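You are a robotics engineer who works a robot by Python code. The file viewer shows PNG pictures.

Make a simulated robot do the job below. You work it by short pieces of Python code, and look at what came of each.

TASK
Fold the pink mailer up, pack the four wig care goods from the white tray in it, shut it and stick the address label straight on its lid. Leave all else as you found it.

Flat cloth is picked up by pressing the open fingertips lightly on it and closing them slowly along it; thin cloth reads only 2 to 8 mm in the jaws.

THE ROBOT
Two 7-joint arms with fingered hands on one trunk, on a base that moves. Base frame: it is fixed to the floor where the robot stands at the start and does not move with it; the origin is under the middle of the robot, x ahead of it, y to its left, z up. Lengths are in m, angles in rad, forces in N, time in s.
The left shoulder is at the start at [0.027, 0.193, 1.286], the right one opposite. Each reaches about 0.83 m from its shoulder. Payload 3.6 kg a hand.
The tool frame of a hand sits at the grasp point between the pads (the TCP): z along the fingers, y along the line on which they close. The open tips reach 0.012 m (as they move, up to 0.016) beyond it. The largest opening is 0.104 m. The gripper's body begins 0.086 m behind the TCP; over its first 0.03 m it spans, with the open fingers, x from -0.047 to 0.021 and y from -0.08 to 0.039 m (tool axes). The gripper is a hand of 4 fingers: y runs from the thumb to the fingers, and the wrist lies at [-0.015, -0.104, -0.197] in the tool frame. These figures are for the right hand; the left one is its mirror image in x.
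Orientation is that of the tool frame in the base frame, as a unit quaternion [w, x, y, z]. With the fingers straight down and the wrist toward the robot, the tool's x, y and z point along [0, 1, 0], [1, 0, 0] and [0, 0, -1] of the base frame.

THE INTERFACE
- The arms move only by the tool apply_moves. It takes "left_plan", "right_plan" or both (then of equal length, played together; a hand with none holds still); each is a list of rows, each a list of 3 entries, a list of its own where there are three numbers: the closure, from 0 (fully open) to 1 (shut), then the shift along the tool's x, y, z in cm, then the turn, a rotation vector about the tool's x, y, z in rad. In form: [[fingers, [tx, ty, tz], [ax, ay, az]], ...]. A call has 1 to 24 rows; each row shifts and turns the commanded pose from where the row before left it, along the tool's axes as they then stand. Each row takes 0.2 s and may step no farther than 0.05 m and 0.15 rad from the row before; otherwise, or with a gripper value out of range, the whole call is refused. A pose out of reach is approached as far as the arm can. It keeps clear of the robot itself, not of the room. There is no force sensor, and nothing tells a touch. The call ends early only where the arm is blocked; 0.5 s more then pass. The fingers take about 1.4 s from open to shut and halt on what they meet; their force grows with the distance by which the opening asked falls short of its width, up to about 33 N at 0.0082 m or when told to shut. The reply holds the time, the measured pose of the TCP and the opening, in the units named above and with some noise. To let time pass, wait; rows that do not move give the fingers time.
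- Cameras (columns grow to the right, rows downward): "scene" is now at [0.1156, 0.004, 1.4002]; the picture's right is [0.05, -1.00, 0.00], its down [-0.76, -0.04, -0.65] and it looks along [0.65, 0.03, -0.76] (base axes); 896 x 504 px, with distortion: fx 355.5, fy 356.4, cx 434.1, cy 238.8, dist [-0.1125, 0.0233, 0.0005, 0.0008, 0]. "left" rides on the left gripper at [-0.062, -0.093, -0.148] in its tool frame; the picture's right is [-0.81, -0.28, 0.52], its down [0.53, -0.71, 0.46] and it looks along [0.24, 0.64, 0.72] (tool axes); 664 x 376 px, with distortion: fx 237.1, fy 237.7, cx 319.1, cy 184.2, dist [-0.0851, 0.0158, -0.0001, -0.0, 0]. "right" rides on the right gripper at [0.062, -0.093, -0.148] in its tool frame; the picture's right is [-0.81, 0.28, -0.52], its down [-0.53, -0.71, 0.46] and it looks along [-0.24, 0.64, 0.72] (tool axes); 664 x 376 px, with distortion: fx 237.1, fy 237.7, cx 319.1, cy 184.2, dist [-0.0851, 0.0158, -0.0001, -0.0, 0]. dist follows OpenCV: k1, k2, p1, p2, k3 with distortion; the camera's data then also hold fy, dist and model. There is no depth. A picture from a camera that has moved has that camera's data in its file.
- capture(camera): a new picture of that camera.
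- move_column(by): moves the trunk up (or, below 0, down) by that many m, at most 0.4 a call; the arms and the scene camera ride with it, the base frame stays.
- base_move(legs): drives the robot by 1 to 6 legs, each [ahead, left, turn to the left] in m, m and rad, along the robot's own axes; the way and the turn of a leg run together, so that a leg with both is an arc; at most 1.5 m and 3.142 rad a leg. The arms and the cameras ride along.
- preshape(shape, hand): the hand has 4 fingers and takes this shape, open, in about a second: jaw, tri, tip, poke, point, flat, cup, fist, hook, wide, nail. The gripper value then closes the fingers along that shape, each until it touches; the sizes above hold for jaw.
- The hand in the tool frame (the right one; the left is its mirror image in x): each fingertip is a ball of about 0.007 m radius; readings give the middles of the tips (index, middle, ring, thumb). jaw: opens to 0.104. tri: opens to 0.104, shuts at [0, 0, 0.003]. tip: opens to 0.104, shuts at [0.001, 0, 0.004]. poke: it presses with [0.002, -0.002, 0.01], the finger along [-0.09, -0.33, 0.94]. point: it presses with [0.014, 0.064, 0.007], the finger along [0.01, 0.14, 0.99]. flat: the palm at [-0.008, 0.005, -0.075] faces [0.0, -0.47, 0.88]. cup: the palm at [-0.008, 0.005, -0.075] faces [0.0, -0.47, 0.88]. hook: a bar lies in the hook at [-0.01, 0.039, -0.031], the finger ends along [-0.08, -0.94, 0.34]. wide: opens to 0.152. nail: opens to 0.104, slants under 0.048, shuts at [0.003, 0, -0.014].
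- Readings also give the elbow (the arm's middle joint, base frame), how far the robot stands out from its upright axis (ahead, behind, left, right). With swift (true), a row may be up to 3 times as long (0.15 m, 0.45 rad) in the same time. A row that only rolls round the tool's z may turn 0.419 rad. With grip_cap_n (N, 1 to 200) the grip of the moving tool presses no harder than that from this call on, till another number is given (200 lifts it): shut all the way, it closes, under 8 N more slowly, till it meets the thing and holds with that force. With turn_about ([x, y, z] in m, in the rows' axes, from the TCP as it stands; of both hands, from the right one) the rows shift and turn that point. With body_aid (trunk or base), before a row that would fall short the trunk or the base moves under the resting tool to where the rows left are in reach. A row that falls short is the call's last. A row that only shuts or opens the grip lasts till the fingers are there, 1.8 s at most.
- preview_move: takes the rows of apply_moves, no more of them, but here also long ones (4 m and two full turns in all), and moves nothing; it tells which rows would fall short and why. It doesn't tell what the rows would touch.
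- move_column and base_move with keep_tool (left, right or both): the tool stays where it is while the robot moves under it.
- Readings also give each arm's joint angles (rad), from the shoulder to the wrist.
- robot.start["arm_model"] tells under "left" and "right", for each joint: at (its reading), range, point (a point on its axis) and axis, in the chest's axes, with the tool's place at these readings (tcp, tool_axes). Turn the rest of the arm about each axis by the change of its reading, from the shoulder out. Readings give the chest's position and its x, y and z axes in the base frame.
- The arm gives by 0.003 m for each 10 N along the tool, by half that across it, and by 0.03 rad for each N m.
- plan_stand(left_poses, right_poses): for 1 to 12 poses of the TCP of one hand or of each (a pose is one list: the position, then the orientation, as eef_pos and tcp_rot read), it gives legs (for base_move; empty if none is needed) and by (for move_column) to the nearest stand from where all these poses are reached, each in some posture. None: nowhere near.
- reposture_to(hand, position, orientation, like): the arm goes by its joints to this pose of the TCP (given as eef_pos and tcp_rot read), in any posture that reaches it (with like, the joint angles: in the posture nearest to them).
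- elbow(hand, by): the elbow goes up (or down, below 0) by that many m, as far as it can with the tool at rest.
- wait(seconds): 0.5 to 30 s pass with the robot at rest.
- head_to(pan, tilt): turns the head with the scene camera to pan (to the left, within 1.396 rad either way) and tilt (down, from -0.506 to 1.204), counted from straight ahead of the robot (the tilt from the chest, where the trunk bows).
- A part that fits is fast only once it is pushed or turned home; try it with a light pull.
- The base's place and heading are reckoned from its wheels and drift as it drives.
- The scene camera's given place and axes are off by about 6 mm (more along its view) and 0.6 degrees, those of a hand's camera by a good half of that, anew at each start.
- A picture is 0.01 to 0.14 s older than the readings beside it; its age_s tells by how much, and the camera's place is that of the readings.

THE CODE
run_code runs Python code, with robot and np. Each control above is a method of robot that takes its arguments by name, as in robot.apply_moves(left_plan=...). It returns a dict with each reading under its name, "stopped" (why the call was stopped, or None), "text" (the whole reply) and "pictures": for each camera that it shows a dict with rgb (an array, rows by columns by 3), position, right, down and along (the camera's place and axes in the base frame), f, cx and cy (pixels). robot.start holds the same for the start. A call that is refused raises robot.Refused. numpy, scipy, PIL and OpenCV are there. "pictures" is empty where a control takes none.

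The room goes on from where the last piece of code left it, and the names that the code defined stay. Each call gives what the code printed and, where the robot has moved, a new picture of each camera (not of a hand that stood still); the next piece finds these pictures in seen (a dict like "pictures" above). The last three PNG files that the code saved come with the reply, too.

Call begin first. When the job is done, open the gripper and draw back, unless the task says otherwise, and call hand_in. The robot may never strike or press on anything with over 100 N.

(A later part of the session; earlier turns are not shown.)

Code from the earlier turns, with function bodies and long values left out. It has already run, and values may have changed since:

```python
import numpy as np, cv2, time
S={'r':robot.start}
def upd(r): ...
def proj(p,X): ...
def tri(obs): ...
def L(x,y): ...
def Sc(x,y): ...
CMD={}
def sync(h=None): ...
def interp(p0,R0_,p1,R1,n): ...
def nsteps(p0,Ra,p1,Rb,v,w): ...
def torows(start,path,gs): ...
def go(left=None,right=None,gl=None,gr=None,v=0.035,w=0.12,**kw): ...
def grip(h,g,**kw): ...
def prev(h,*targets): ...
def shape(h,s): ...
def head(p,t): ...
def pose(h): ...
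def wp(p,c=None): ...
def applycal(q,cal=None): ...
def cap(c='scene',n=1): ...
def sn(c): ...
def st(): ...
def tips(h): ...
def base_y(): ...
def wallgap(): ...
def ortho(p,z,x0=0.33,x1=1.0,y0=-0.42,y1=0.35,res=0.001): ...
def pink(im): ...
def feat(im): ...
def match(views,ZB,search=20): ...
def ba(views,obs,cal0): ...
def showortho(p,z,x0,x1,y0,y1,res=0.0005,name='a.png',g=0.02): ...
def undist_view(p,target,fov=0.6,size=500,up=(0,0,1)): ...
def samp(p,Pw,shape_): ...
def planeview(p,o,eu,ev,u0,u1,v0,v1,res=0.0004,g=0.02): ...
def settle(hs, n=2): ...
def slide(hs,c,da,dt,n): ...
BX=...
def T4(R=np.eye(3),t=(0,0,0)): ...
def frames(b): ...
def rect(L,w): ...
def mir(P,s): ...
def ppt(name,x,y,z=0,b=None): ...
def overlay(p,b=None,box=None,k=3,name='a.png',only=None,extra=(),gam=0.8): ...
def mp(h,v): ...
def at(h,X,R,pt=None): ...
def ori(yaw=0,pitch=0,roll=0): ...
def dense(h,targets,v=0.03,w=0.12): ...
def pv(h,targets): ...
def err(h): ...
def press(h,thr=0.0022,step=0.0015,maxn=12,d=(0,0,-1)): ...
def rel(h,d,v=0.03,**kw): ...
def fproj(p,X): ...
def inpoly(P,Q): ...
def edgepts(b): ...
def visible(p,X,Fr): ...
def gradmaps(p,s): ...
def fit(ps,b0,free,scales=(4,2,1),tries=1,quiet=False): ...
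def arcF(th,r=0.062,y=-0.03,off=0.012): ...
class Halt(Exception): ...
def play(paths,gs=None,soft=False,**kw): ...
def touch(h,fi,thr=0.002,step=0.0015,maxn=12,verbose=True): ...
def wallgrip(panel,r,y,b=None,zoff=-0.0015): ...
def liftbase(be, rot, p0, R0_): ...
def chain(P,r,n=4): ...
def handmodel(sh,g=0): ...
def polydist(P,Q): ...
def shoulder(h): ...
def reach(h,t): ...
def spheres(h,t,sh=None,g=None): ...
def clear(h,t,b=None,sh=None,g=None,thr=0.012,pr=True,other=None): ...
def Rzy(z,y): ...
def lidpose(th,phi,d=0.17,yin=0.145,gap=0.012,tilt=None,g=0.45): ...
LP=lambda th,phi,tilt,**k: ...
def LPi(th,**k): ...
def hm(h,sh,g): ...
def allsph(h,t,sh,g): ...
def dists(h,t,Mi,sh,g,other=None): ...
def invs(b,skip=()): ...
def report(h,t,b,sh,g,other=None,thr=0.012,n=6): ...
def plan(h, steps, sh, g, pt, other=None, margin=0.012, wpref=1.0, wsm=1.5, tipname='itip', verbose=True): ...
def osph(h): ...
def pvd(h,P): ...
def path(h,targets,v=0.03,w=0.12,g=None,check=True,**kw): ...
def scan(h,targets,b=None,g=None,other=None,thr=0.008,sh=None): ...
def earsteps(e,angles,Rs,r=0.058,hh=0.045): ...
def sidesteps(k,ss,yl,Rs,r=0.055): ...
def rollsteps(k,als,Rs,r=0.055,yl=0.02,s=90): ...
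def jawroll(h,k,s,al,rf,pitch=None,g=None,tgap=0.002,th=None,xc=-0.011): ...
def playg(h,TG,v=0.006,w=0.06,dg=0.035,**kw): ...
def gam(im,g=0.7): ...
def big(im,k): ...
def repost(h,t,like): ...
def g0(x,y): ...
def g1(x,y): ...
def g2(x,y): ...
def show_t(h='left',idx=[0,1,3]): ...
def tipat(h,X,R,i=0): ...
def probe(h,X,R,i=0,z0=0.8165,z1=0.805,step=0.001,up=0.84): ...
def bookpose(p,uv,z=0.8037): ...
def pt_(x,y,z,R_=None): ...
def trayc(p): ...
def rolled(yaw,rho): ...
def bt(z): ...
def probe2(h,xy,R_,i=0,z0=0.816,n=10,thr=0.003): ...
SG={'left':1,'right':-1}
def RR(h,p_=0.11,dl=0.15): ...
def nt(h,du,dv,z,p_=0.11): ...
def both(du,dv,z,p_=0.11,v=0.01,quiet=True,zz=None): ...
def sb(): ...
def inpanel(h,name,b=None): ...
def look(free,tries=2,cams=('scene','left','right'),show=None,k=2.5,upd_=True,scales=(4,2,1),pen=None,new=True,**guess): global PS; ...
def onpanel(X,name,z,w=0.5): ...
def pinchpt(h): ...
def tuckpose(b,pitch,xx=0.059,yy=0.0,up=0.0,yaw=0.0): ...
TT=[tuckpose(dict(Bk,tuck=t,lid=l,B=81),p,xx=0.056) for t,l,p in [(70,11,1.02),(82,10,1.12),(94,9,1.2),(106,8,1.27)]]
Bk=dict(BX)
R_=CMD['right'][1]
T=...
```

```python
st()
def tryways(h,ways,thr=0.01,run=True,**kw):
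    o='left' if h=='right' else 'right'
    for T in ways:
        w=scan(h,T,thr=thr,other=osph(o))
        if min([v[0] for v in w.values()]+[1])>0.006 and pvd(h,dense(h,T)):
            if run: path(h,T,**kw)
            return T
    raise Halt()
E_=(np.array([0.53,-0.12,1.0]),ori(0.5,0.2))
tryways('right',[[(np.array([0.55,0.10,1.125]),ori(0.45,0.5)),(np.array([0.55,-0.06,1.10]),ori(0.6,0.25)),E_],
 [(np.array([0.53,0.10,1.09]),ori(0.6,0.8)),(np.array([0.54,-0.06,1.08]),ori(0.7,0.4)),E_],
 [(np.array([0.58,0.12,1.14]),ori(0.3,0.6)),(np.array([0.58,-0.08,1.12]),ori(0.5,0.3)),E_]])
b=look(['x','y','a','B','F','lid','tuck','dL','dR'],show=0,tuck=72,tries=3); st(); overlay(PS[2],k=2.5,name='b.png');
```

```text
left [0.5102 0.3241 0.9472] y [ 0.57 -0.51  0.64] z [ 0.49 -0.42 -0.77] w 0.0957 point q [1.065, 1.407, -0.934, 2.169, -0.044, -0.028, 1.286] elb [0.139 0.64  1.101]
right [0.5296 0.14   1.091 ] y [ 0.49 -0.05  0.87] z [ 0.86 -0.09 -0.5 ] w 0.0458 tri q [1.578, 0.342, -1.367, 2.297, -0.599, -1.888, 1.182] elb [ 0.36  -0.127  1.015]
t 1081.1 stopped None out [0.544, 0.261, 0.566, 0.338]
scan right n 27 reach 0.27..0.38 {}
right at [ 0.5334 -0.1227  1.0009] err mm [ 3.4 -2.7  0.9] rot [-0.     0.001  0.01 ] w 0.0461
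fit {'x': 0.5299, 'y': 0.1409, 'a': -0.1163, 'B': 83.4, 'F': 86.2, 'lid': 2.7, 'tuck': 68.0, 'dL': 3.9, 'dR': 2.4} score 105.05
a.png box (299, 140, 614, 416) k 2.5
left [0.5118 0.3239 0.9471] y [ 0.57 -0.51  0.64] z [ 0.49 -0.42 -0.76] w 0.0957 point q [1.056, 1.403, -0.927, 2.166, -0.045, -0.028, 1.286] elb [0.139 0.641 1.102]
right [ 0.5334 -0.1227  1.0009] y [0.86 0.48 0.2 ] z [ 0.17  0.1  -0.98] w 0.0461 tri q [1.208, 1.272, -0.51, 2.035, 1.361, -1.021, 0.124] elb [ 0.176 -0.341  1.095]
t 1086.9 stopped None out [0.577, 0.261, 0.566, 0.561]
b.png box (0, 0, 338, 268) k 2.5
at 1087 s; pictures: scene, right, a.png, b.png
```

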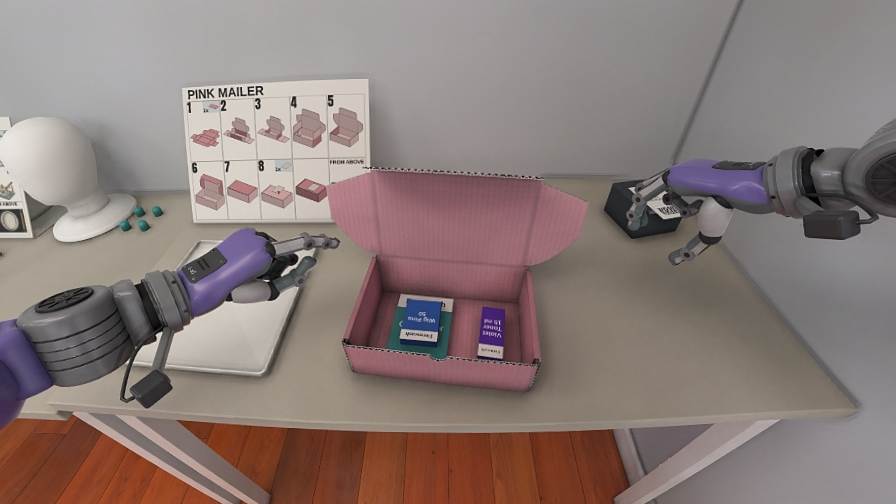

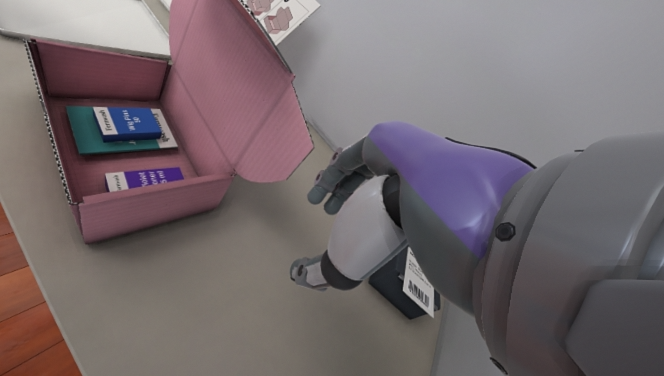

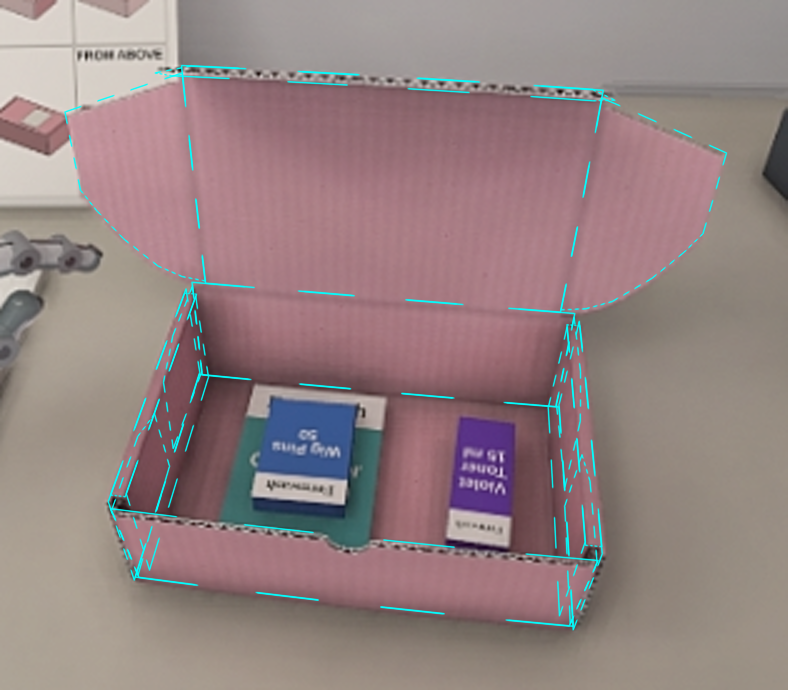

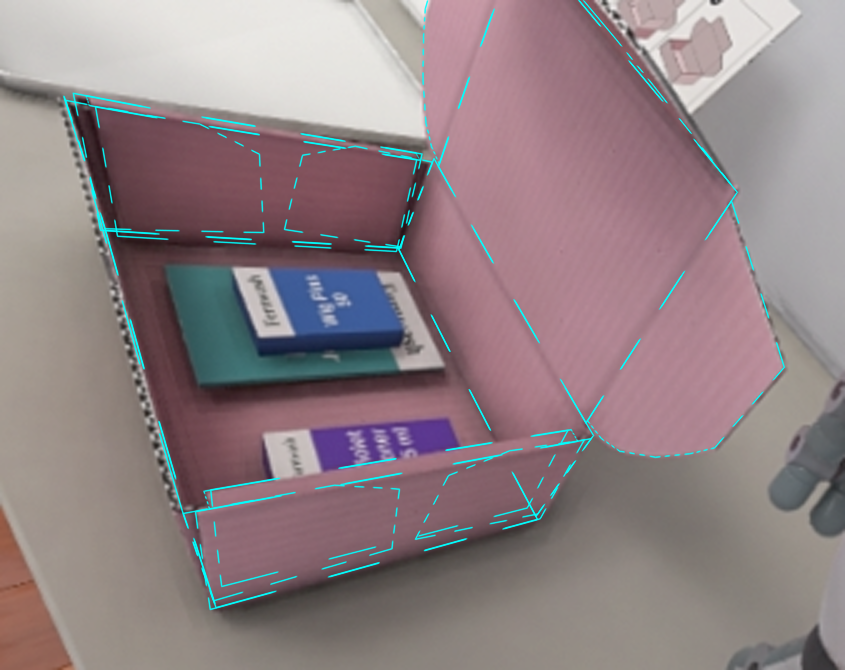

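```python
path('left',[(np.array([0.46,0.42,0.96]),ori(-1.0,0.3))])
path('right',[(np.array([0.48,-0.07,1.0]),ori(0.4,0.1))])
r=upd(robot.base_move(legs=[[0.05,0.0,0.0]])); print(r['stopped'], r['robot x, y, heading']); sync(); head(0,0.78)
b=look(['x','y','a','B','F','lid','tuck','dL','dR'],show=0,tries=2); st()
def flapsteps(h,ds,xx=0.052,yl=0.06,lidf=lambda d:0,lead=0.25,pit=0.0):
    k='dL' if h=='left' else 'dR'; sg=SG[h]; out=[]
    for d in ds:
        bb=dict(BX,**{k:d}); bb['lid']=BX['lid']+lidf(d)
        yaw=BX['a']-sg*(np.pi/2+lead*min(1,0.3+d/60)-np.radians(d)*0.9)
        out.append((bb,ppt(k,xx,-sg*yl,-0.0105,bb),ori(yaw,pit),[k]))
    return out
Rpin=ori(BX['a']+0.35,0.1); tpin=at('right',ppt('base',-0.01,-0.033,0.011),Rpin,'pinch')
print(report('right',tpin,BX,'tri',1,thr=0.04,n=8))
oth=allsph('right',tpin,'tri',1)
FL=plan('left',flapsteps('left',[-8,8,25,45,65,82,97]),'point',0,'point',other=oth)
```

```text
left at [0.4614 0.4191 0.9597] err mm [ 1.4 -0.9 -0.3] rot [-0.006  0.     0.   ] w 0.0957
right at [ 0.4809 -0.0707  1.0007] err mm [ 0.9 -0.7  0.7] rot [-0.002  0.001  0.003] w 0.0461
None [0.0241, 0.1569, 0.274]
fit {'x': 0.5286, 'y': 0.1411, 'a': -0.1182, 'B': 84.0, 'F': 86.3, 'lid': 2.2, 'tuck': 67.0, 'dL': 2.2, 'dR': 0.2} score 114.06
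a.png box (289, 126, 628, 417) k 2.5
left [0.5108 0.419  0.9591] y [ 0.52 -0.8   0.3 ] z [ 0.16 -0.26 -0.95] w 0.0957 point q [2.232, 1.571, -1.864, 1.983, -0.883, 0.73, 2.176] elb [0.164 0.649 1.152]
right [ 0.5309 -0.0722  1.0007] y [0.92 0.39 0.1 ] z [ 0.09  0.04 -1.  ] w 0.0461 tri q [1.281, 1.22, -0.55, 2.293, 1.18, -1.274, 0.522] elb [ 0.243 -0.334  1.087]
t 1093.0 stopped None out [0.53, 0.261, 0.566, 0.556]
reach 0.33 itip-base:2 ttip-base:3 mtip-base:3 itip-table:4 ttip-table:5 mtip-table:5 rtip-base:7 rtip-table:9
[0.657 0.355 0.935] z [-0.22 -0.07 -0.97] y [ 0.2  -0.98  0.03] reach 0.57 ttip-dL:-0 itip-dL:1 i-dL:3
[0.646 0.359 0.933] z [-0.21 -0.12 -0.97] y [ 0.16 -0.98  0.08] reach 0.57 itip-dL:1 ttip-dL:4 i-dL:4
[0.624 0.36  0.936] z [-0.18 -0.11 -0.98] y [ 0.26 -0.96  0.06] reach 0.53 itip-dL:0 i-dL:4 ttip-dL:7
[0.595 0.353 0.937] z [-0.15 -0.14 -0.98] y [ 0.43 -0.9   0.06] reach 0.48 itip-dL:-0 i-dL:3 ttip-dL:10
[0.564 0.336 0.938] z [-0.1  -0.16 -0.98] y [ 0.66 -0.75  0.06] reach 0.41 itip-dL:-0 i-dL:3 ttip-dL:12
[0.542 0.314 0.939] z [-0.05 -0.17 -0.98] y [ 0.83 -0.56  0.06] reach 0.35 itip-dL:-0 i-dL:3
[0.529 0.29  0.939] z [-0.   -0.17 -0.99] y [ 0.93 -0.36  0.06] reach 0.31 itip-dL:-0 i-dL:3
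at 1093 s; pictures: scene, right, left, a.png
```

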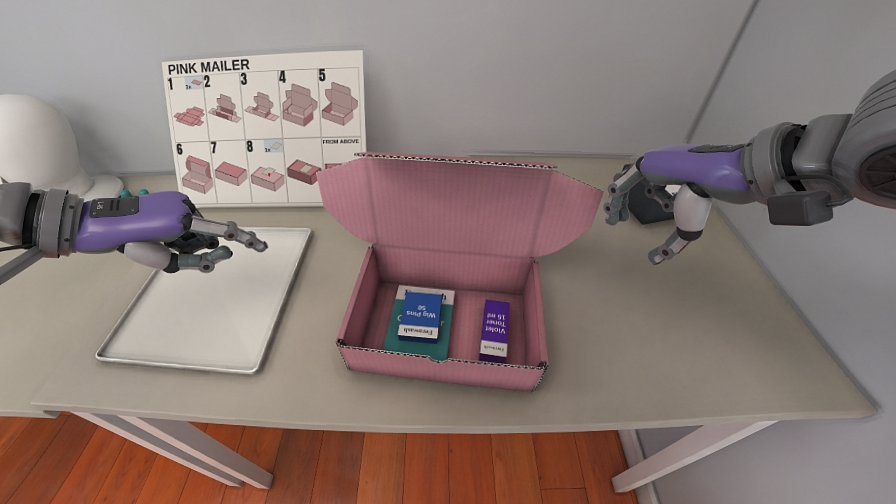

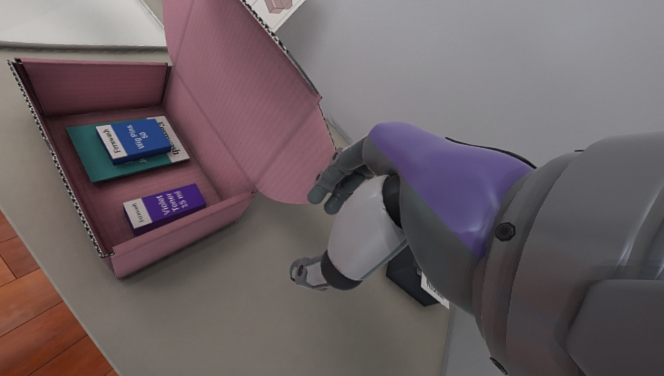

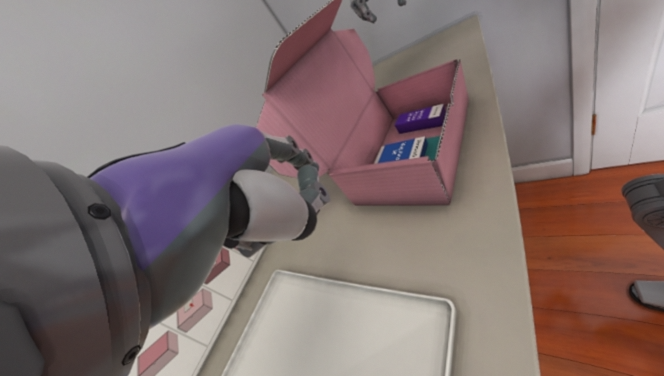

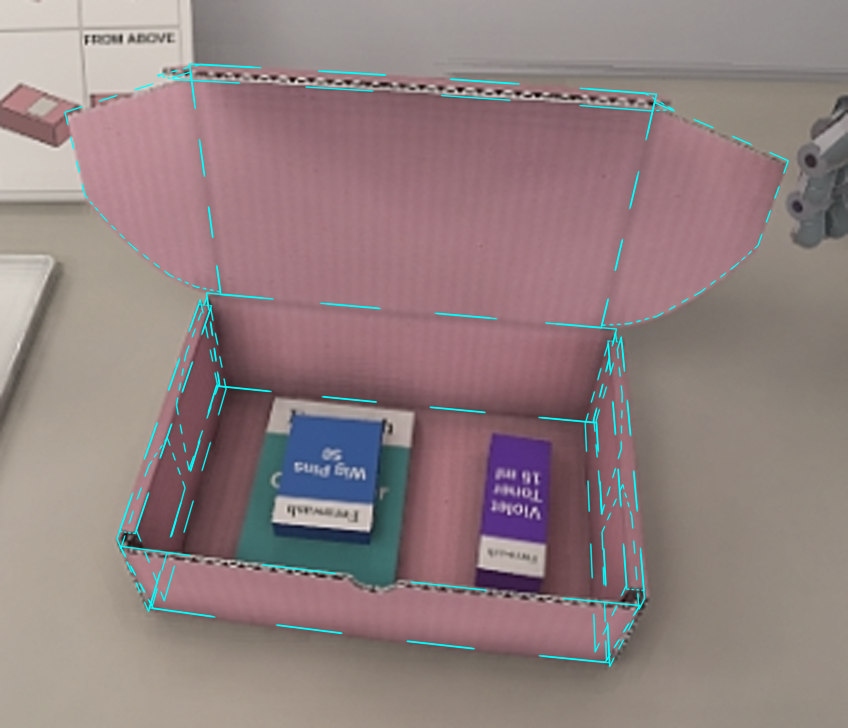

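```python
grip('right',0.9)
up=lambda t,dz,d=(0,0,0): (t[0]+[0,0,dz]+np.array(d),t[1])
T=[up(tpin,0.15,(-0.035,-0.05,0)),up(tpin,0.11,(-0.02,0,0)),up(tpin,0.02)]
scan('right',T,thr=0.015,other=osph('left')); path('right',T); path('right',[up(tpin,0.004)],v=0.006); press('right',thr=0.0035,step=0.0015)
A1=up(FL[0],0.0,(0.0,0.06,0)); A0=(np.array([0.58,0.44,0.95]),ori(-1.4,0.1))
scan('left',[A0,A1,FL[0]],other=osph('right'))
print(pvd('left',dense('left',[A0,A1]+FL))); st()
```

```text
right at [ 0.5309 -0.0723  1.0007] err mm [-0.4 -0.6 -0.4] rot [0.001 0.001 0.   ] w 0.0089
scan right n 22 reach 0.24..0.32 {}
right PREVIEW right hand would fall short: row 5 (row 5: joint 4 at its end (1 is at the shoulder); short by 0.029 m and 0.035 rad; another posture of the arm reaches the last pose; with body_aid the robot looks for a place from which the rows are in reach) | reach [0.28 0.26 0.25 0.24 0.24 0.25 0.26 0.27 0.28 0.29 0.3  0.32]
Traceback (most recent call last):
  File "code174", line 5, in <module>
    scan('right',T,thr=0.015,other=osph('left')); path('right',T); path('right',[up(tpin,0.004)],v=0.006); press('right',thr=0.0035,step=0.0015)
                                                  ~~~~^^^^^^^^^^^
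Halt
at 1095 s; pictures: scene, right
```

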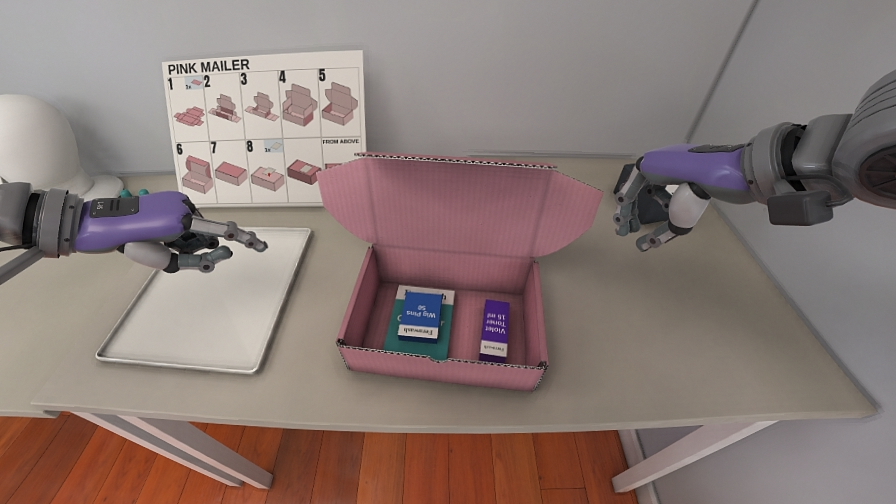

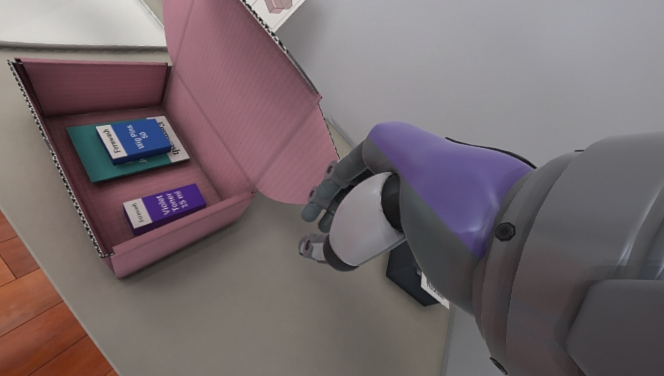

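```python
Rpin=ori(BX['a']+0.7,0.0); tpin=at('right',ppt('base',-0.005,-0.033,0.011),Rpin,'pinch')
oth=allsph('right',tpin,'tri',1)
tryways('right',[[(np.array([0.50,-0.06,0.92]),Rpin),up(tpin,0.098,(-0.01,0,0)),up(tpin,0.025)]],thr=0.015)
path('right',[up(tpin,0.004)],v=0.006); press('right',thr=0.0035,step=0.0015)
A1=up(FL[0],0.0,(0.0,0.06,0)); A0=(np.array([0.58,0.44,0.95]),ori(-1.4,0.1))
scan('left',[A0,A1]+FL,other=osph('right'))
print(pvd('left',dense('left',[A0,A1]+FL))); st()
```

```text
scan right n 23 reach 0.29..0.34 {}
right at [0.5185 0.1083 0.8395] err mm [-1.3 -0.6 -1. ] rot [0.004 0.002 0.001] w 0.0094
right at [0.5184 0.1091 0.8203] err mm [-1.4  0.2  0.8] rot [0.004 0.002 0.001] w 0.0094
right at [0.5191 0.1092 0.8146] err mm [-0.7  0.3  5.6] rot [ 0.004 -0.001  0.001] w 0.0104
right press cmd [0.5198 0.1089 0.809 ] err [-0.7  0.3  5.6] tips z [0.8108 0.8106 0.8695 0.8117] n 7
scan left n 30 reach 0.30..0.59 {'dL': (-9, 'i', 16)}
left PREVIEW left hand would fall short: row 21 (row 21: joint 6, 7 at its end (1 is at the shoulder); short by 0.01 m and 0.087 rad; another posture of the arm reaches the last pose; with body_aid the robot looks for a place from which the rows are in reach) | reach [0.41 0.43 0.46 0.49 0.52 0.56 0.59 0.58 0.57 0.57 0.53 0.51 0.48 0.45 0.43 0.41 0.39 0.37 0.35 0.33 0.3 ]
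False
left [0.5104 0.4201 0.9586] y [ 0.52 -0.8   0.3 ] z [ 0.16 -0.26 -0.95] w 0.0957 point q [2.232, 1.571, -1.864, 1.983, -0.883, 0.73, 2.176] elb [0.164 0.649 1.152]
right [0.5191 0.1092 0.8146] y [0.84 0.55 0.  ] z [ 0.  0. -1.] w 0.0104 tri q [1.154, 0.637, -1.011, 2.108, 0.555, -1.29, 0.595] elb [ 0.309 -0.215  0.953]
t 1102.4 stopped None out [0.508, 0.261, 0.566, 0.432]
at 1102 s; pictures: scene, right
```

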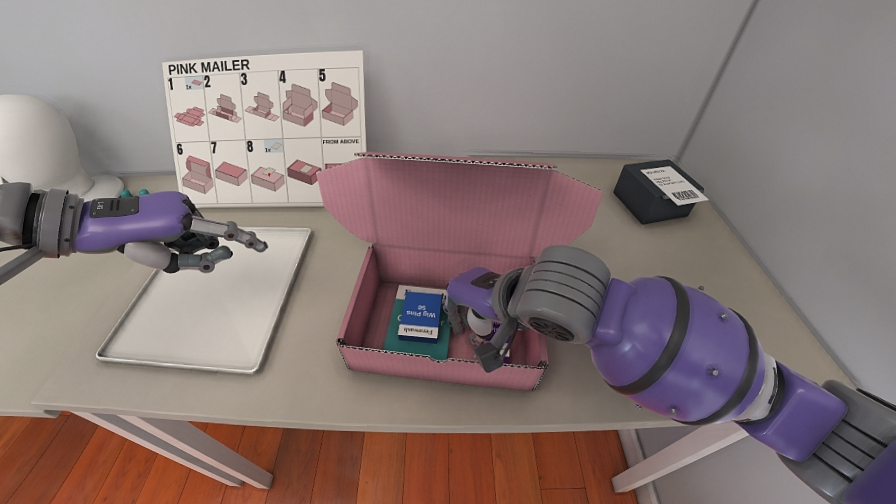

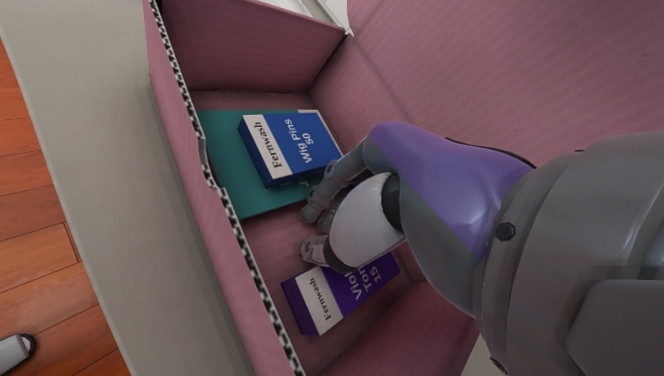

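```python
path('left',[(np.array([0.50,0.52,1.0]),ori(-1.3,0.05))])
repost('left',(np.array([0.51,0.52,1.0]),ori(-1.3,0.0)),[1.9,1.0,-1.4,1.8,1.8,-1.2,-0.6])
A0=(np.array([0.60,0.47,0.95]),ori(-1.4,0.0))
print(pvd('left',dense('left',[A0,A1]+FL))); scan('left',[A0,A1,FL[0]])
path('left',[A0,A1]); path('left',[FL[0]],v=0.012); show_t('left',[0])
b=look(['x','y','a','B','lid','dL'],show=0,tries=1); print(inpanel('left','dL')[[0,3]])
```

```text
left at [0.4998 0.5205 0.9998] err mm [-0.2  0.5 -0.2] rot [-0.006  0.001 -0.005] w 0.0957
None [1.888, 1.421, -1.223, 1.592, 2.133, -1.445, -1.127] [0.5084 0.5185 1.0005]
True
scan left n 18 reach 0.47..0.59 {'dL': (3, 'ttip', 17)}
left at [0.659  0.4184 0.935 ] err mm [ 1.9  3.4 -0.3] rot [ 0.003  0.005 -0.01 ] w 0.0957
left at [0.6572 0.3556 0.9334] err mm [ 0.1  0.6 -1.9] rot [ 0.005  0.005 -0.008] w 0.0957
g 0.0 err [ 0.1  0.6 -1.9] [ 0.005  0.005 -0.008] w 0.0957 [[0.6553, 0.2924, 0.9381]] [[-14.6, 61.7, 0.0]]
fit {'x': 0.5286, 'y': 0.1425, 'a': -0.1129, 'B': 83.9, 'lid': 2.3, 'dL': 2.8} score 75.35
a.png box (287, 124, 627, 416) k 2.5
[[ 0.0479 -0.0579 -0.0201]
 [ 0.0788 -0.084  -0.0138]]
at 1112 s; pictures: scene, left, a.png
```

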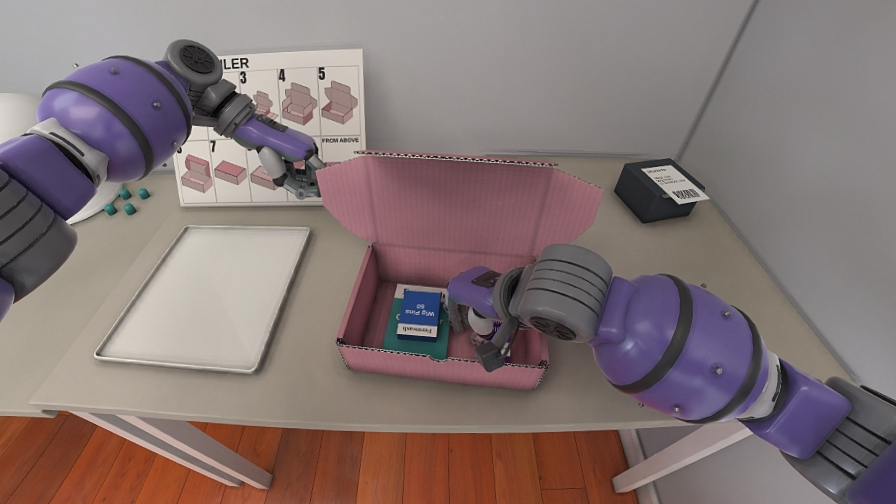

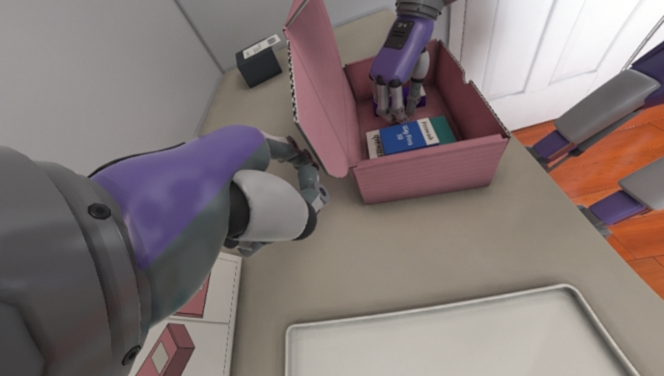

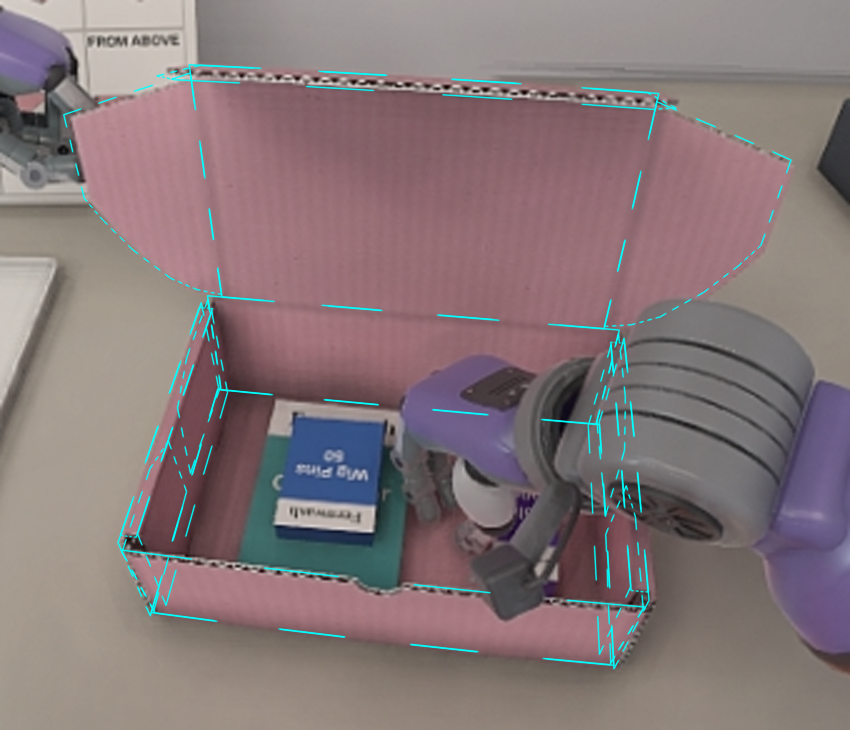

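```python
for t in FL[1:4]:
    path('left',[t],v=0.006,w=0.05,quiet=True); print('L',(err('left')*1e3).round(1),S['r']['left_fingertips'][0],'R',(err('right')*1e3).round(1))
b=look(['x','y','a','B','lid','dL'],pen=onpanel(tips('left')[0],'dL',-0.0105,0.2),show=0,dL=30,lid=10); print(inpanel('left','dL')[[0,3]])
```

```text
L [ 0.9  1.4 -1.7] [-0.0138, 0.063, -0.0009] R [-1.  -0.   5.6]
L [-0.3  1.4 -1.2] [-0.0131, 0.0631, -0.0004] R [-0.9 -0.1  5.5]
left at [0.5964 0.3564 0.9353] err mm [ 1.4  3.4 -1.7] rot [-0.001  0.005  0.002] w 0.0
L [ 1.4  3.4 -1.7] [-0.0132, 0.0636, 0.0002] R [-0.9  0.   5.2]
fit {'x': 0.5286, 'y': 0.1426, 'a': -0.112, 'B': 89.4, 'lid': 7.3, 'dL': 20.9} score 72.29
a.png box (275, 140, 633, 415) k 2.5
[[ 0.0444 -0.0606 -0.0098]
 [ 0.0778 -0.0869 -0.0071]]
at 1116 s; pictures: scene, left, a.png
```

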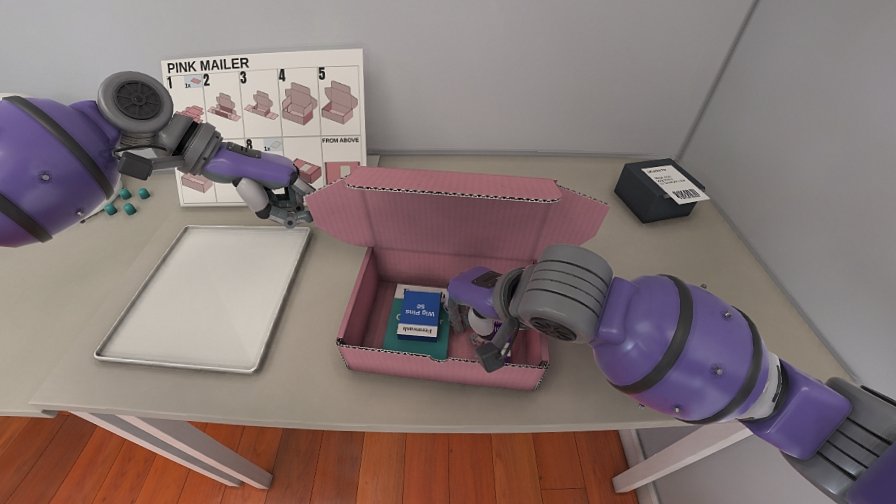

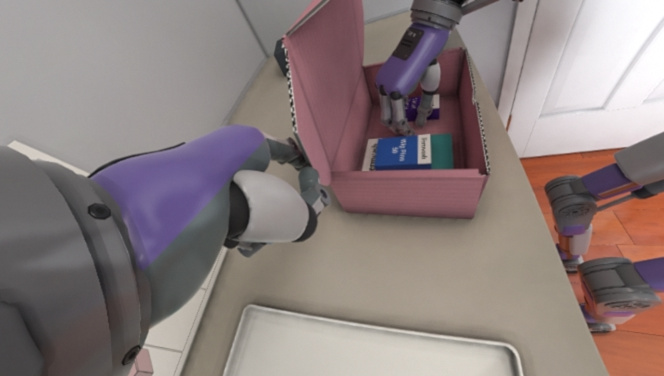

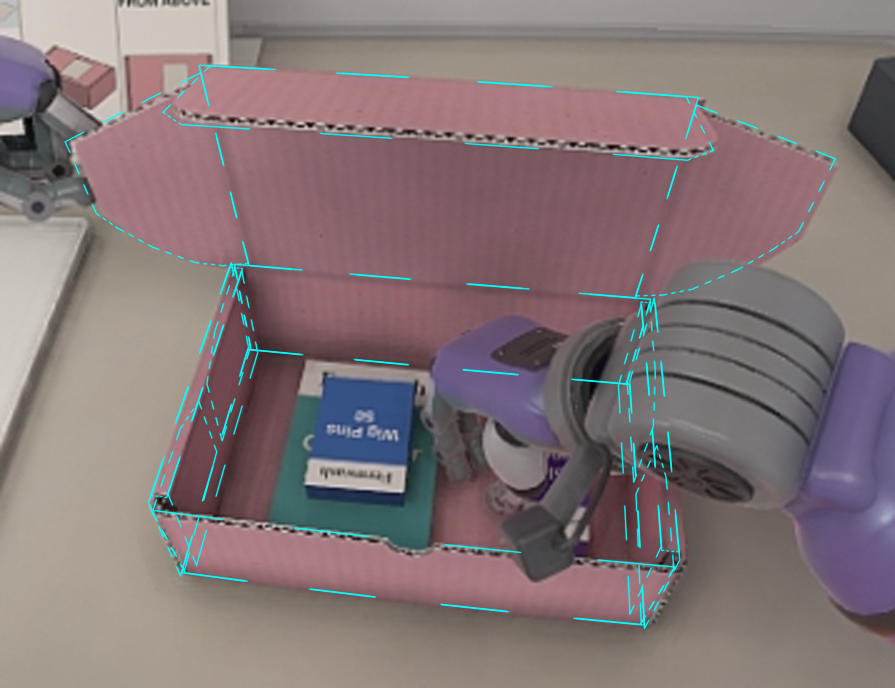

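```python
FL=plan('left',flapsteps('left',[32,48,64,80,92,102],xx=0.05,yl=0.058,lidf=lambda d:min(4,(d-21)/6),lead=0.35),'point',0,'point',other=osph('right'))
for t in FL[:4]:
    path('left',[t],v=0.006,w=0.05,quiet=True); print('L',(err('left')*1e3).round(1),S['r']['left_fingertips'][0],'R',(err('right')*1e3).round(1))
b=look(['x','y','a','B','lid','dL'],pen=onpanel(tips('left')[0],'dL',-0.0105,0.2),show=0,dL=70,lid=12); print(inpanel('left','dL')[[0,3]])
```

```text
[0.607 0.361 0.934] z [-0.08 -0.04 -1.  ] y [ 0.11 -0.99  0.03] reach 0.51 itip-dL:-0 i-dL:4 ttip-dL:12
[0.58  0.356 0.93 ] z [-0.07 -0.06 -1.  ] y [ 0.3  -0.95  0.04] reach 0.46 itip-dL:-1 i-dL:4
[0.553 0.344 0.927] z [-0.06 -0.09 -0.99] y [ 0.53 -0.85  0.05] reach 0.41 itip-dL:-1 i-dL:3
[0.53  0.325 0.924] z [-0.04 -0.14 -0.99] y [ 0.73 -0.68  0.06] reach 0.35 itip-dL:-1 i-dL:3
[0.517 0.307 0.923] z [-0.01 -0.17 -0.99] y [ 0.84 -0.53  0.08] reach 0.31 itip-dL:-1 i-dL:3
[0.509 0.291 0.921] z [ 0.02 -0.19 -0.98] y [ 0.92 -0.39  0.09] reach 0.29 itip-dL:-1 i-dL:3
L [ 2.2  0.5 -1.3] [-0.0147, 0.0627, 0.0005] R [-1.2 -0.2  5.4]
L [ 2.1  2.  -0.6] [-0.0122, 0.0625, -0.0004] R [-0.7 -0.3  5.8]
L [ 2.4  1.8 -2.6] [-0.0138, 0.063, 0.0002] R [-0.5 -0.3  5.8]
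L [ 2.   3.  -1.6] [-0.0133, 0.064, -0.0008] R [-0.2 -0.7  5.8]
fit {'x': 0.5282, 'y': 0.1428, 'a': -0.1084, 'B': 92.1, 'lid': 7.1, 'dL': 73.5} score 67.08
a.png box (298, 147, 634, 416) k 2.5
[[ 0.0449 -0.0542 -0.0093]
 [ 0.0729 -0.0836 -0.0208]]
at 1123 s; pictures: scene, left, a.png
```

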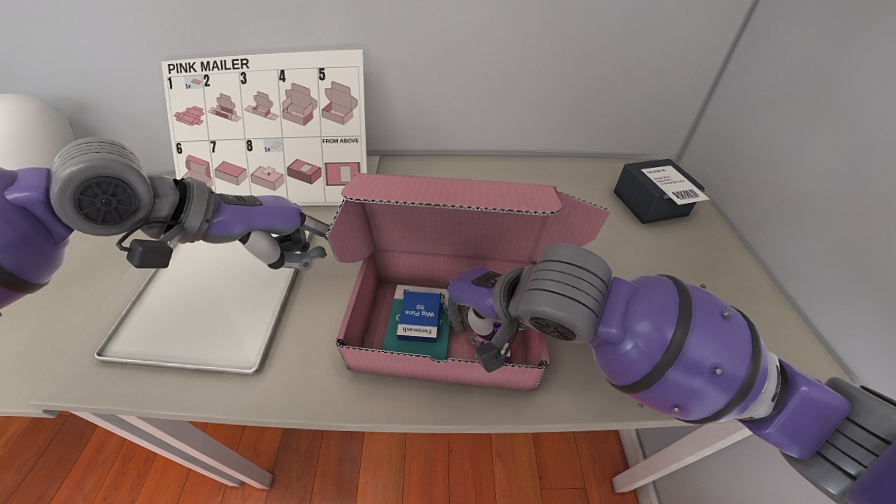

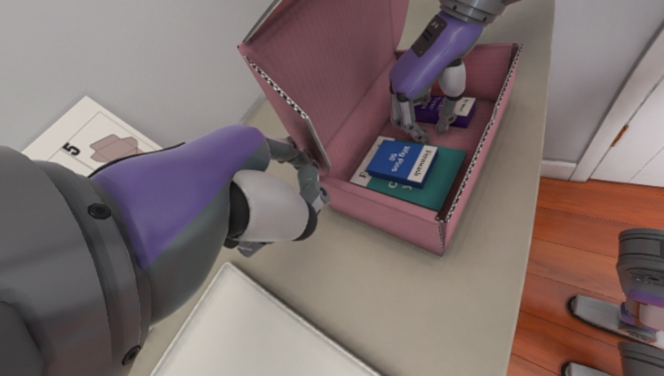

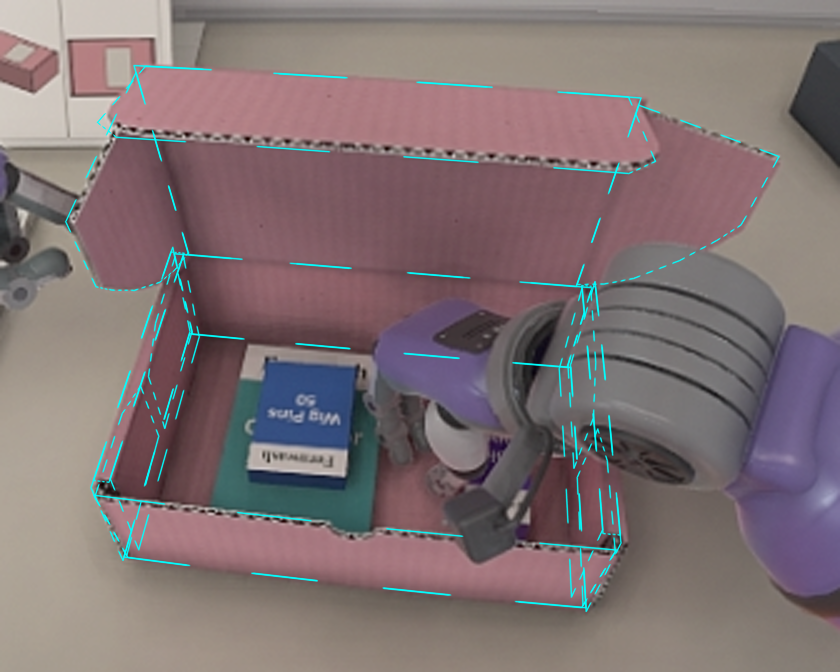

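```python
for t in FL[4:]:
    path('left',[t],v=0.006,w=0.05,quiet=True); print('L',(err('left')*1e3).round(1),S['r']['left_fingertips'][0],'R',(err('right')*1e3).round(1))
b=look(['x','y','a','B','lid','dL'],pen=onpanel(tips('left')[0],'dL',-0.0095,0.2),dL=95); print(inpanel('left','dL')[[0,3]]); overlay(PS[0],k=2.5,name='b.png')
path('left',FL[4:1:-1]+[up(FL[2],0,(0.0,0.04,0))],v=0.012)
b=look(['x','y','a','B','F','lid','tuck','dL','dR'],show=0,dL=64)
```

```text
L [-0.2  1.4  0. ] [-0.0141, 0.0627, -0.0006] R [-0.5 -0.4  5.8]
L [ 1.1  1.6 -0.9] [-0.0141, 0.0627, -0.0006] R [-0.6 -0.2  5.8]
fit {'x': 0.5275, 'y': 0.1422, 'a': -0.1096, 'B': 93.6, 'lid': 2.5, 'dL': 98.8} score 66.41
[[ 0.0458 -0.0527 -0.0091]
 [ 0.073  -0.0802 -0.0234]]
b.png box (309, 144, 634, 416) k 2.5
left at [0.5553 0.3853 0.9263] err mm [ 2.2  1.3 -0.8] rot [-0.     0.004 -0.001] w 0.0959
fit {'x': 0.529, 'y': 0.1434, 'a': -0.104, 'B': 90.2, 'F': 86.4, 'lid': 6.4, 'tuck': 66.6, 'dL': 62.5, 'dR': 5.4} score 69.62
a.png box (291, 143, 631, 415) k 2.5
at 1128 s; pictures: scene, left, b.png, a.png
```

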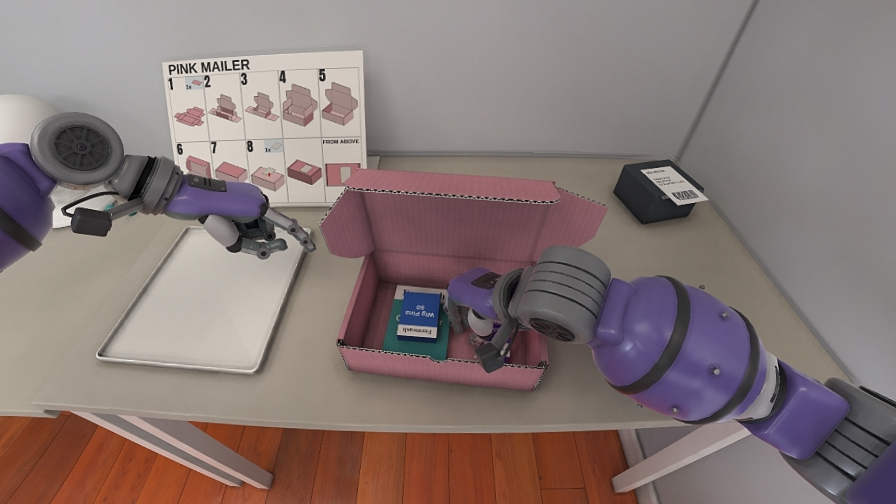

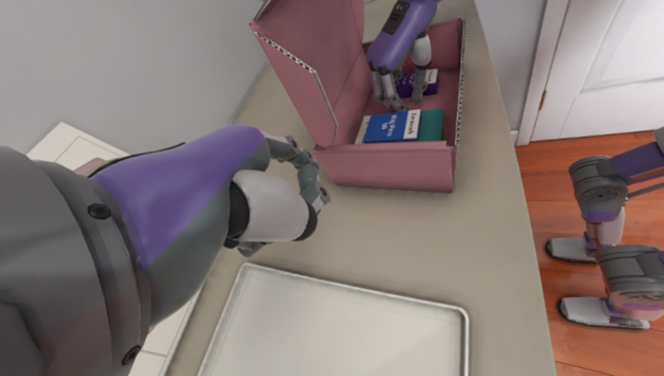

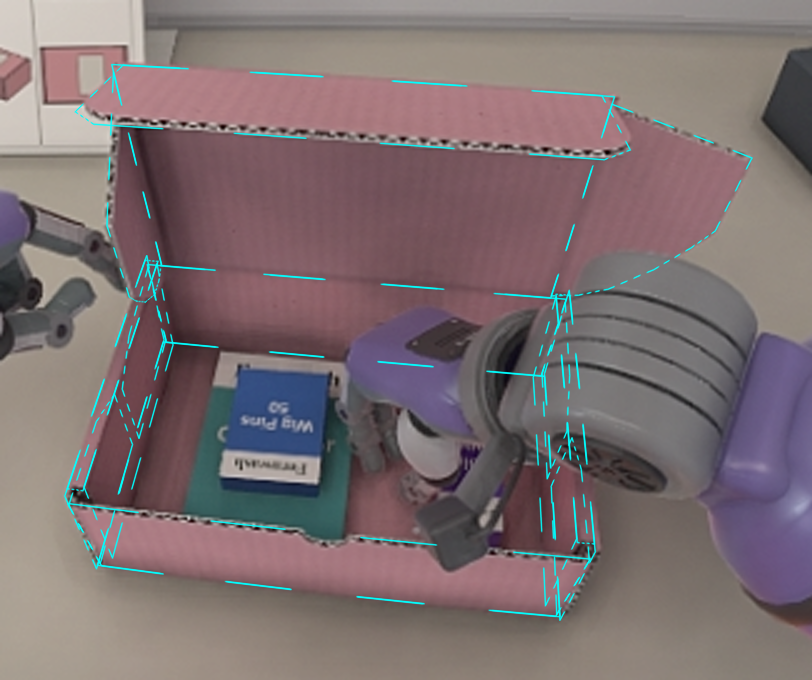

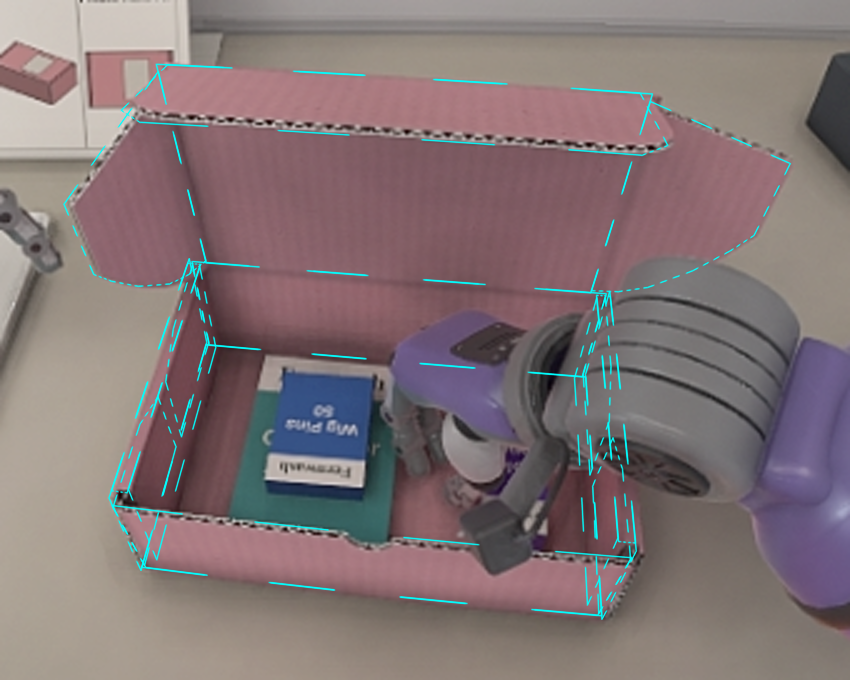

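```python
tryways('right',[[up(tpin,0.03,(-0.003,0,0)),up(tpin,0.09,(-0.03,0,0)),(np.array([0.485,-0.08,0.915]),ori(0.9,0))],
  [up(tpin,0.03,(-0.003,0,0)),(tpin[0]+[-0.025,0,0.09],ori(0.8,0.0)),(np.array([0.49,-0.08,0.915]),ori(1.0,0))]],thr=0.02,v=0.02)
shape('right','point')
path('left',[(np.array([0.49,0.40,0.93]),ori(-1.0,0))]); shape('left','tri'); grip('left',0.9)
RpinL=ori(BX['a']-0.7,0.0); tpinL=at('left',ppt('base',-0.008,-0.033,0.011),RpinL,'pinch')
tryways('left',[[(np.array([0.485,0.28,0.915]),RpinL),up(tpinL,0.09,(-0.03,0,0)),up(tpinL,0.03,(-0.003,0,0))]],thr=0.02,v=0.025)
path('left',[up(tpinL,0.004)],v=0.006); press('left',thr=0.004,step=0.0015); st()
```

```text
scan right n 21 reach 0.29..0.34 {'table': (9, 'itip', 0), 'base': (7, 'itip', 0), 'rR': (13, 'itip', 13), 'iR': (14, 'itip', 13), 'eFR': (18, 'ttip', 12), 'sR': (14, 'itip', 14)}
right at [ 0.4848 -0.0804  0.9168] err mm [-0.2 -0.4  1.8] rot [-0.    -0.004  0.001] w 0.0116
left at [0.4918 0.4019 0.9283] err mm [ 1.8  1.9 -1.7] rot [-0.001  0.004 -0.005] w 0.0959
left at [0.4913 0.4023 0.9272] err mm [ 1.3  2.3 -2.8] rot [-0.     0.002 -0.005] w 0.0092
scan left n 26 reach 0.29..0.37 {'dL': (5, 'r', 7), 'rL': (17, 'itip', 8), 'sL': (20, 'itip', 8), 'iL': (19, 'itip', 8)}
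Traceback (most recent call last):
  File "code180", line 7, in <module>
    tryways('left',[[(np.array([0.485,0.28,0.915]),RpinL),up(tpinL,0.09,(-0.03,0,0)),up(tpinL,0.03,(-0.003,0,0))]],thr=0.02,v=0.025)
    ~~~~~~~^^^^^^^^^^^^^^^^^^^^^^^^^^^^^^^^^^^^^^^^^^^^^^^^^^^^^^^^^^^^^^^^^^^^^^^^^^^^^^^^^^^^^^^^^^^^^^^^^^^^^^^^^^^^^^^^^^^^^^^^^
  File "code172", line 10, in tryways
    raise Halt()
Halt
at 1140 s; pictures: scene, right, left
```

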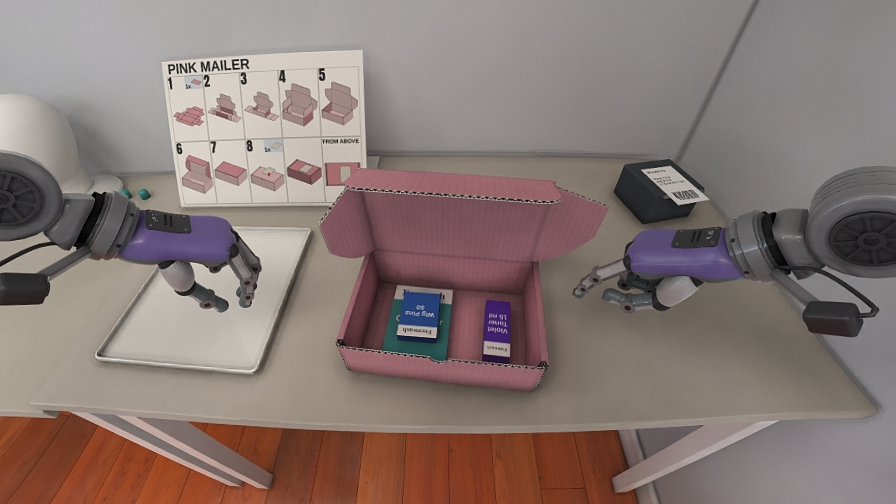

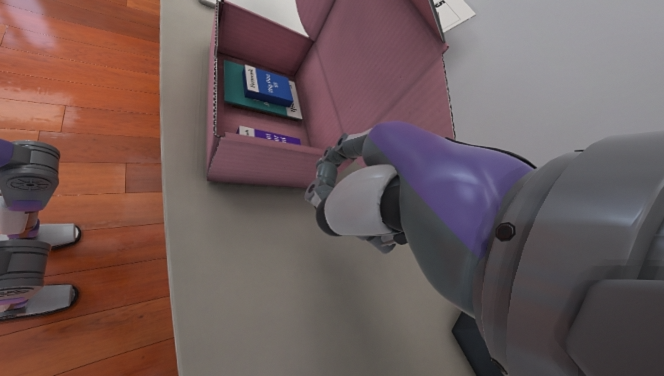

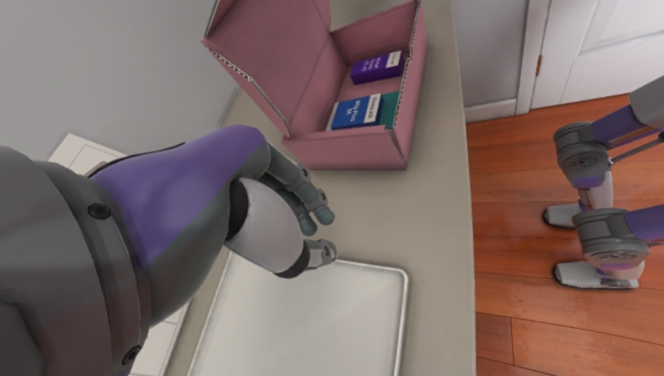

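```python
tryways('left',[[(np.array([0.465,0.36,0.912]),ori(-1.05,0)),(np.array([0.468,0.24,0.91]),ori(-0.95,0)),up(tpinL,0.09,(-0.035,0.01,0)),up(tpinL,0.03,(-0.003,0,0))]],thr=0.02,v=0.025)
path('left',[up(tpinL,0.004)],v=0.006); press('left',thr=0.004,step=0.0015); st()
b=look(['x','y','a','B','lid','dR'])
FR=plan('right',flapsteps('right',[-6,14,30,48,64,80,92,102],xx=0.05,yl=0.058,lidf=lambda d:min(5,max(0,d)/6),lead=0.35),'point',0,'point',other=osph('left'))
A1=up(FR[0],0.0,(0.0,-0.06,0)); A0=(np.array([0.55,-0.15,0.93]),ori(1.3,0.0))
scan('right',[A0,A1,FR[0]]); print(pvd('right',dense('right',[A0,A1]+FR)))
```

```text
scan left n 26 reach 0.29..0.37 {'sL': (15, 'itip', 8), 'rL': (13, 'itip', 9), 'F': (18, 'ttip', 11), 'eFL': (18, 'itip', 8), 'iL': (14, 'itip', 9)}
left at [0.5152 0.113  0.8439] err mm [ 0.7  1.6 -1.6] rot [ 0.008  0.008 -0.004] w 0.0092
left at [0.5188 0.1152 0.8184] err mm [ 1.2  3.8 -1.1] rot [ 0.007  0.004 -0.001] w 0.0092
left at [0.5175 0.1156 0.8161] err mm [-0.   4.2 -1.9] rot [ 0.007  0.004 -0.001] w 0.0092
left at [0.5184 0.1158 0.8149] err mm [ 0.9  4.5 -1.6] rot [ 0.007  0.006 -0.004] w 0.0091
left at [0.5184 0.1158 0.8149] err mm [ 0.9  4.5 -0.1] rot [ 0.007  0.004 -0.004] w 0.0088
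left at [0.5187 0.1133 0.8154] err mm [1.1 1.9 4.9] rot [-0.003  0.003 -0.004] w 0.0114
left press cmd [0.5176 0.1114 0.8105] err [1.1 1.9 4.9] tips z [0.8114 0.8114 0.8706 0.8132] n 6
left [0.5187 0.1133 0.8154] y [ 0.69 -0.72 -0.  ] z [-0. -0. -1.] w 0.0114 tri q [1.578, 0.557, -1.485, 1.979, 0.714, -1.047, 0.702] elb [0.385 0.478 1.029]
right [ 0.4834 -0.0808  0.9165] y [0.62 0.78 0.  ] z [ 0.  0. -1.] w 0.0959 point q [1.07, 1.36, -0.632, 2.213, 1.496, -0.991, -0.169] elb [ 0.201 -0.35   1.1  ]
t 1148.6 stopped None out [0.509, 0.261, 0.394, 0.566]
fit {'x': 0.5275, 'y': 0.1417, 'a': -0.1207, 'B': 90.7, 'lid': 5.3, 'dR': 1.5} score 63.53
[ 0.612 -0.092  0.939] z [-0.09  0.01 -1.  ] y [-0.06  1.    0.02] reach 0.54 itip-dR:0 i-dR:4 ttip-dR:6
[ 0.579 -0.094  0.937] z [-0.08  0.03 -1.  ] y [0.15 0.99 0.02] reach 0.48 itip-dR:-0 i-dR:5 ttip-dR:9
[ 0.553 -0.09   0.934] z [-0.07  0.04 -1.  ] y [0.31 0.95 0.02] reach 0.44 itip-dR:-1 i-dR:5
[ 0.526 -0.078  0.93 ] z [-0.05  0.07 -1.  ] y [0.51 0.86 0.03] reach 0.39 itip-dR:-1 i-dR:4
[ 0.503 -0.06   0.927] z [-0.04  0.1  -0.99] y [0.71 0.7  0.04] reach 0.33 itip-dR:-1 i-dR:3
[ 0.485 -0.036  0.924] z [-0.01  0.14 -0.99] y [0.87 0.5  0.06] reach 0.28 itip-dR:-1 i-dR:3
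[ 0.478 -0.019  0.925] z [-0.04  0.19 -0.98] y [0.93 0.37 0.03] reach 0.27 itip-dR:-1 i-dR:3
[ 0.474 -0.004  0.927] z [-0.1   0.24 -0.97] y [ 0.96  0.28 -0.03] reach 0.27 itip-dR:-1 i-dR:2
scan right n 16 reach 0.34..0.56 {'dR': (6, 'itip', 15)}
True
at 1149 s; pictures: scene, left
```

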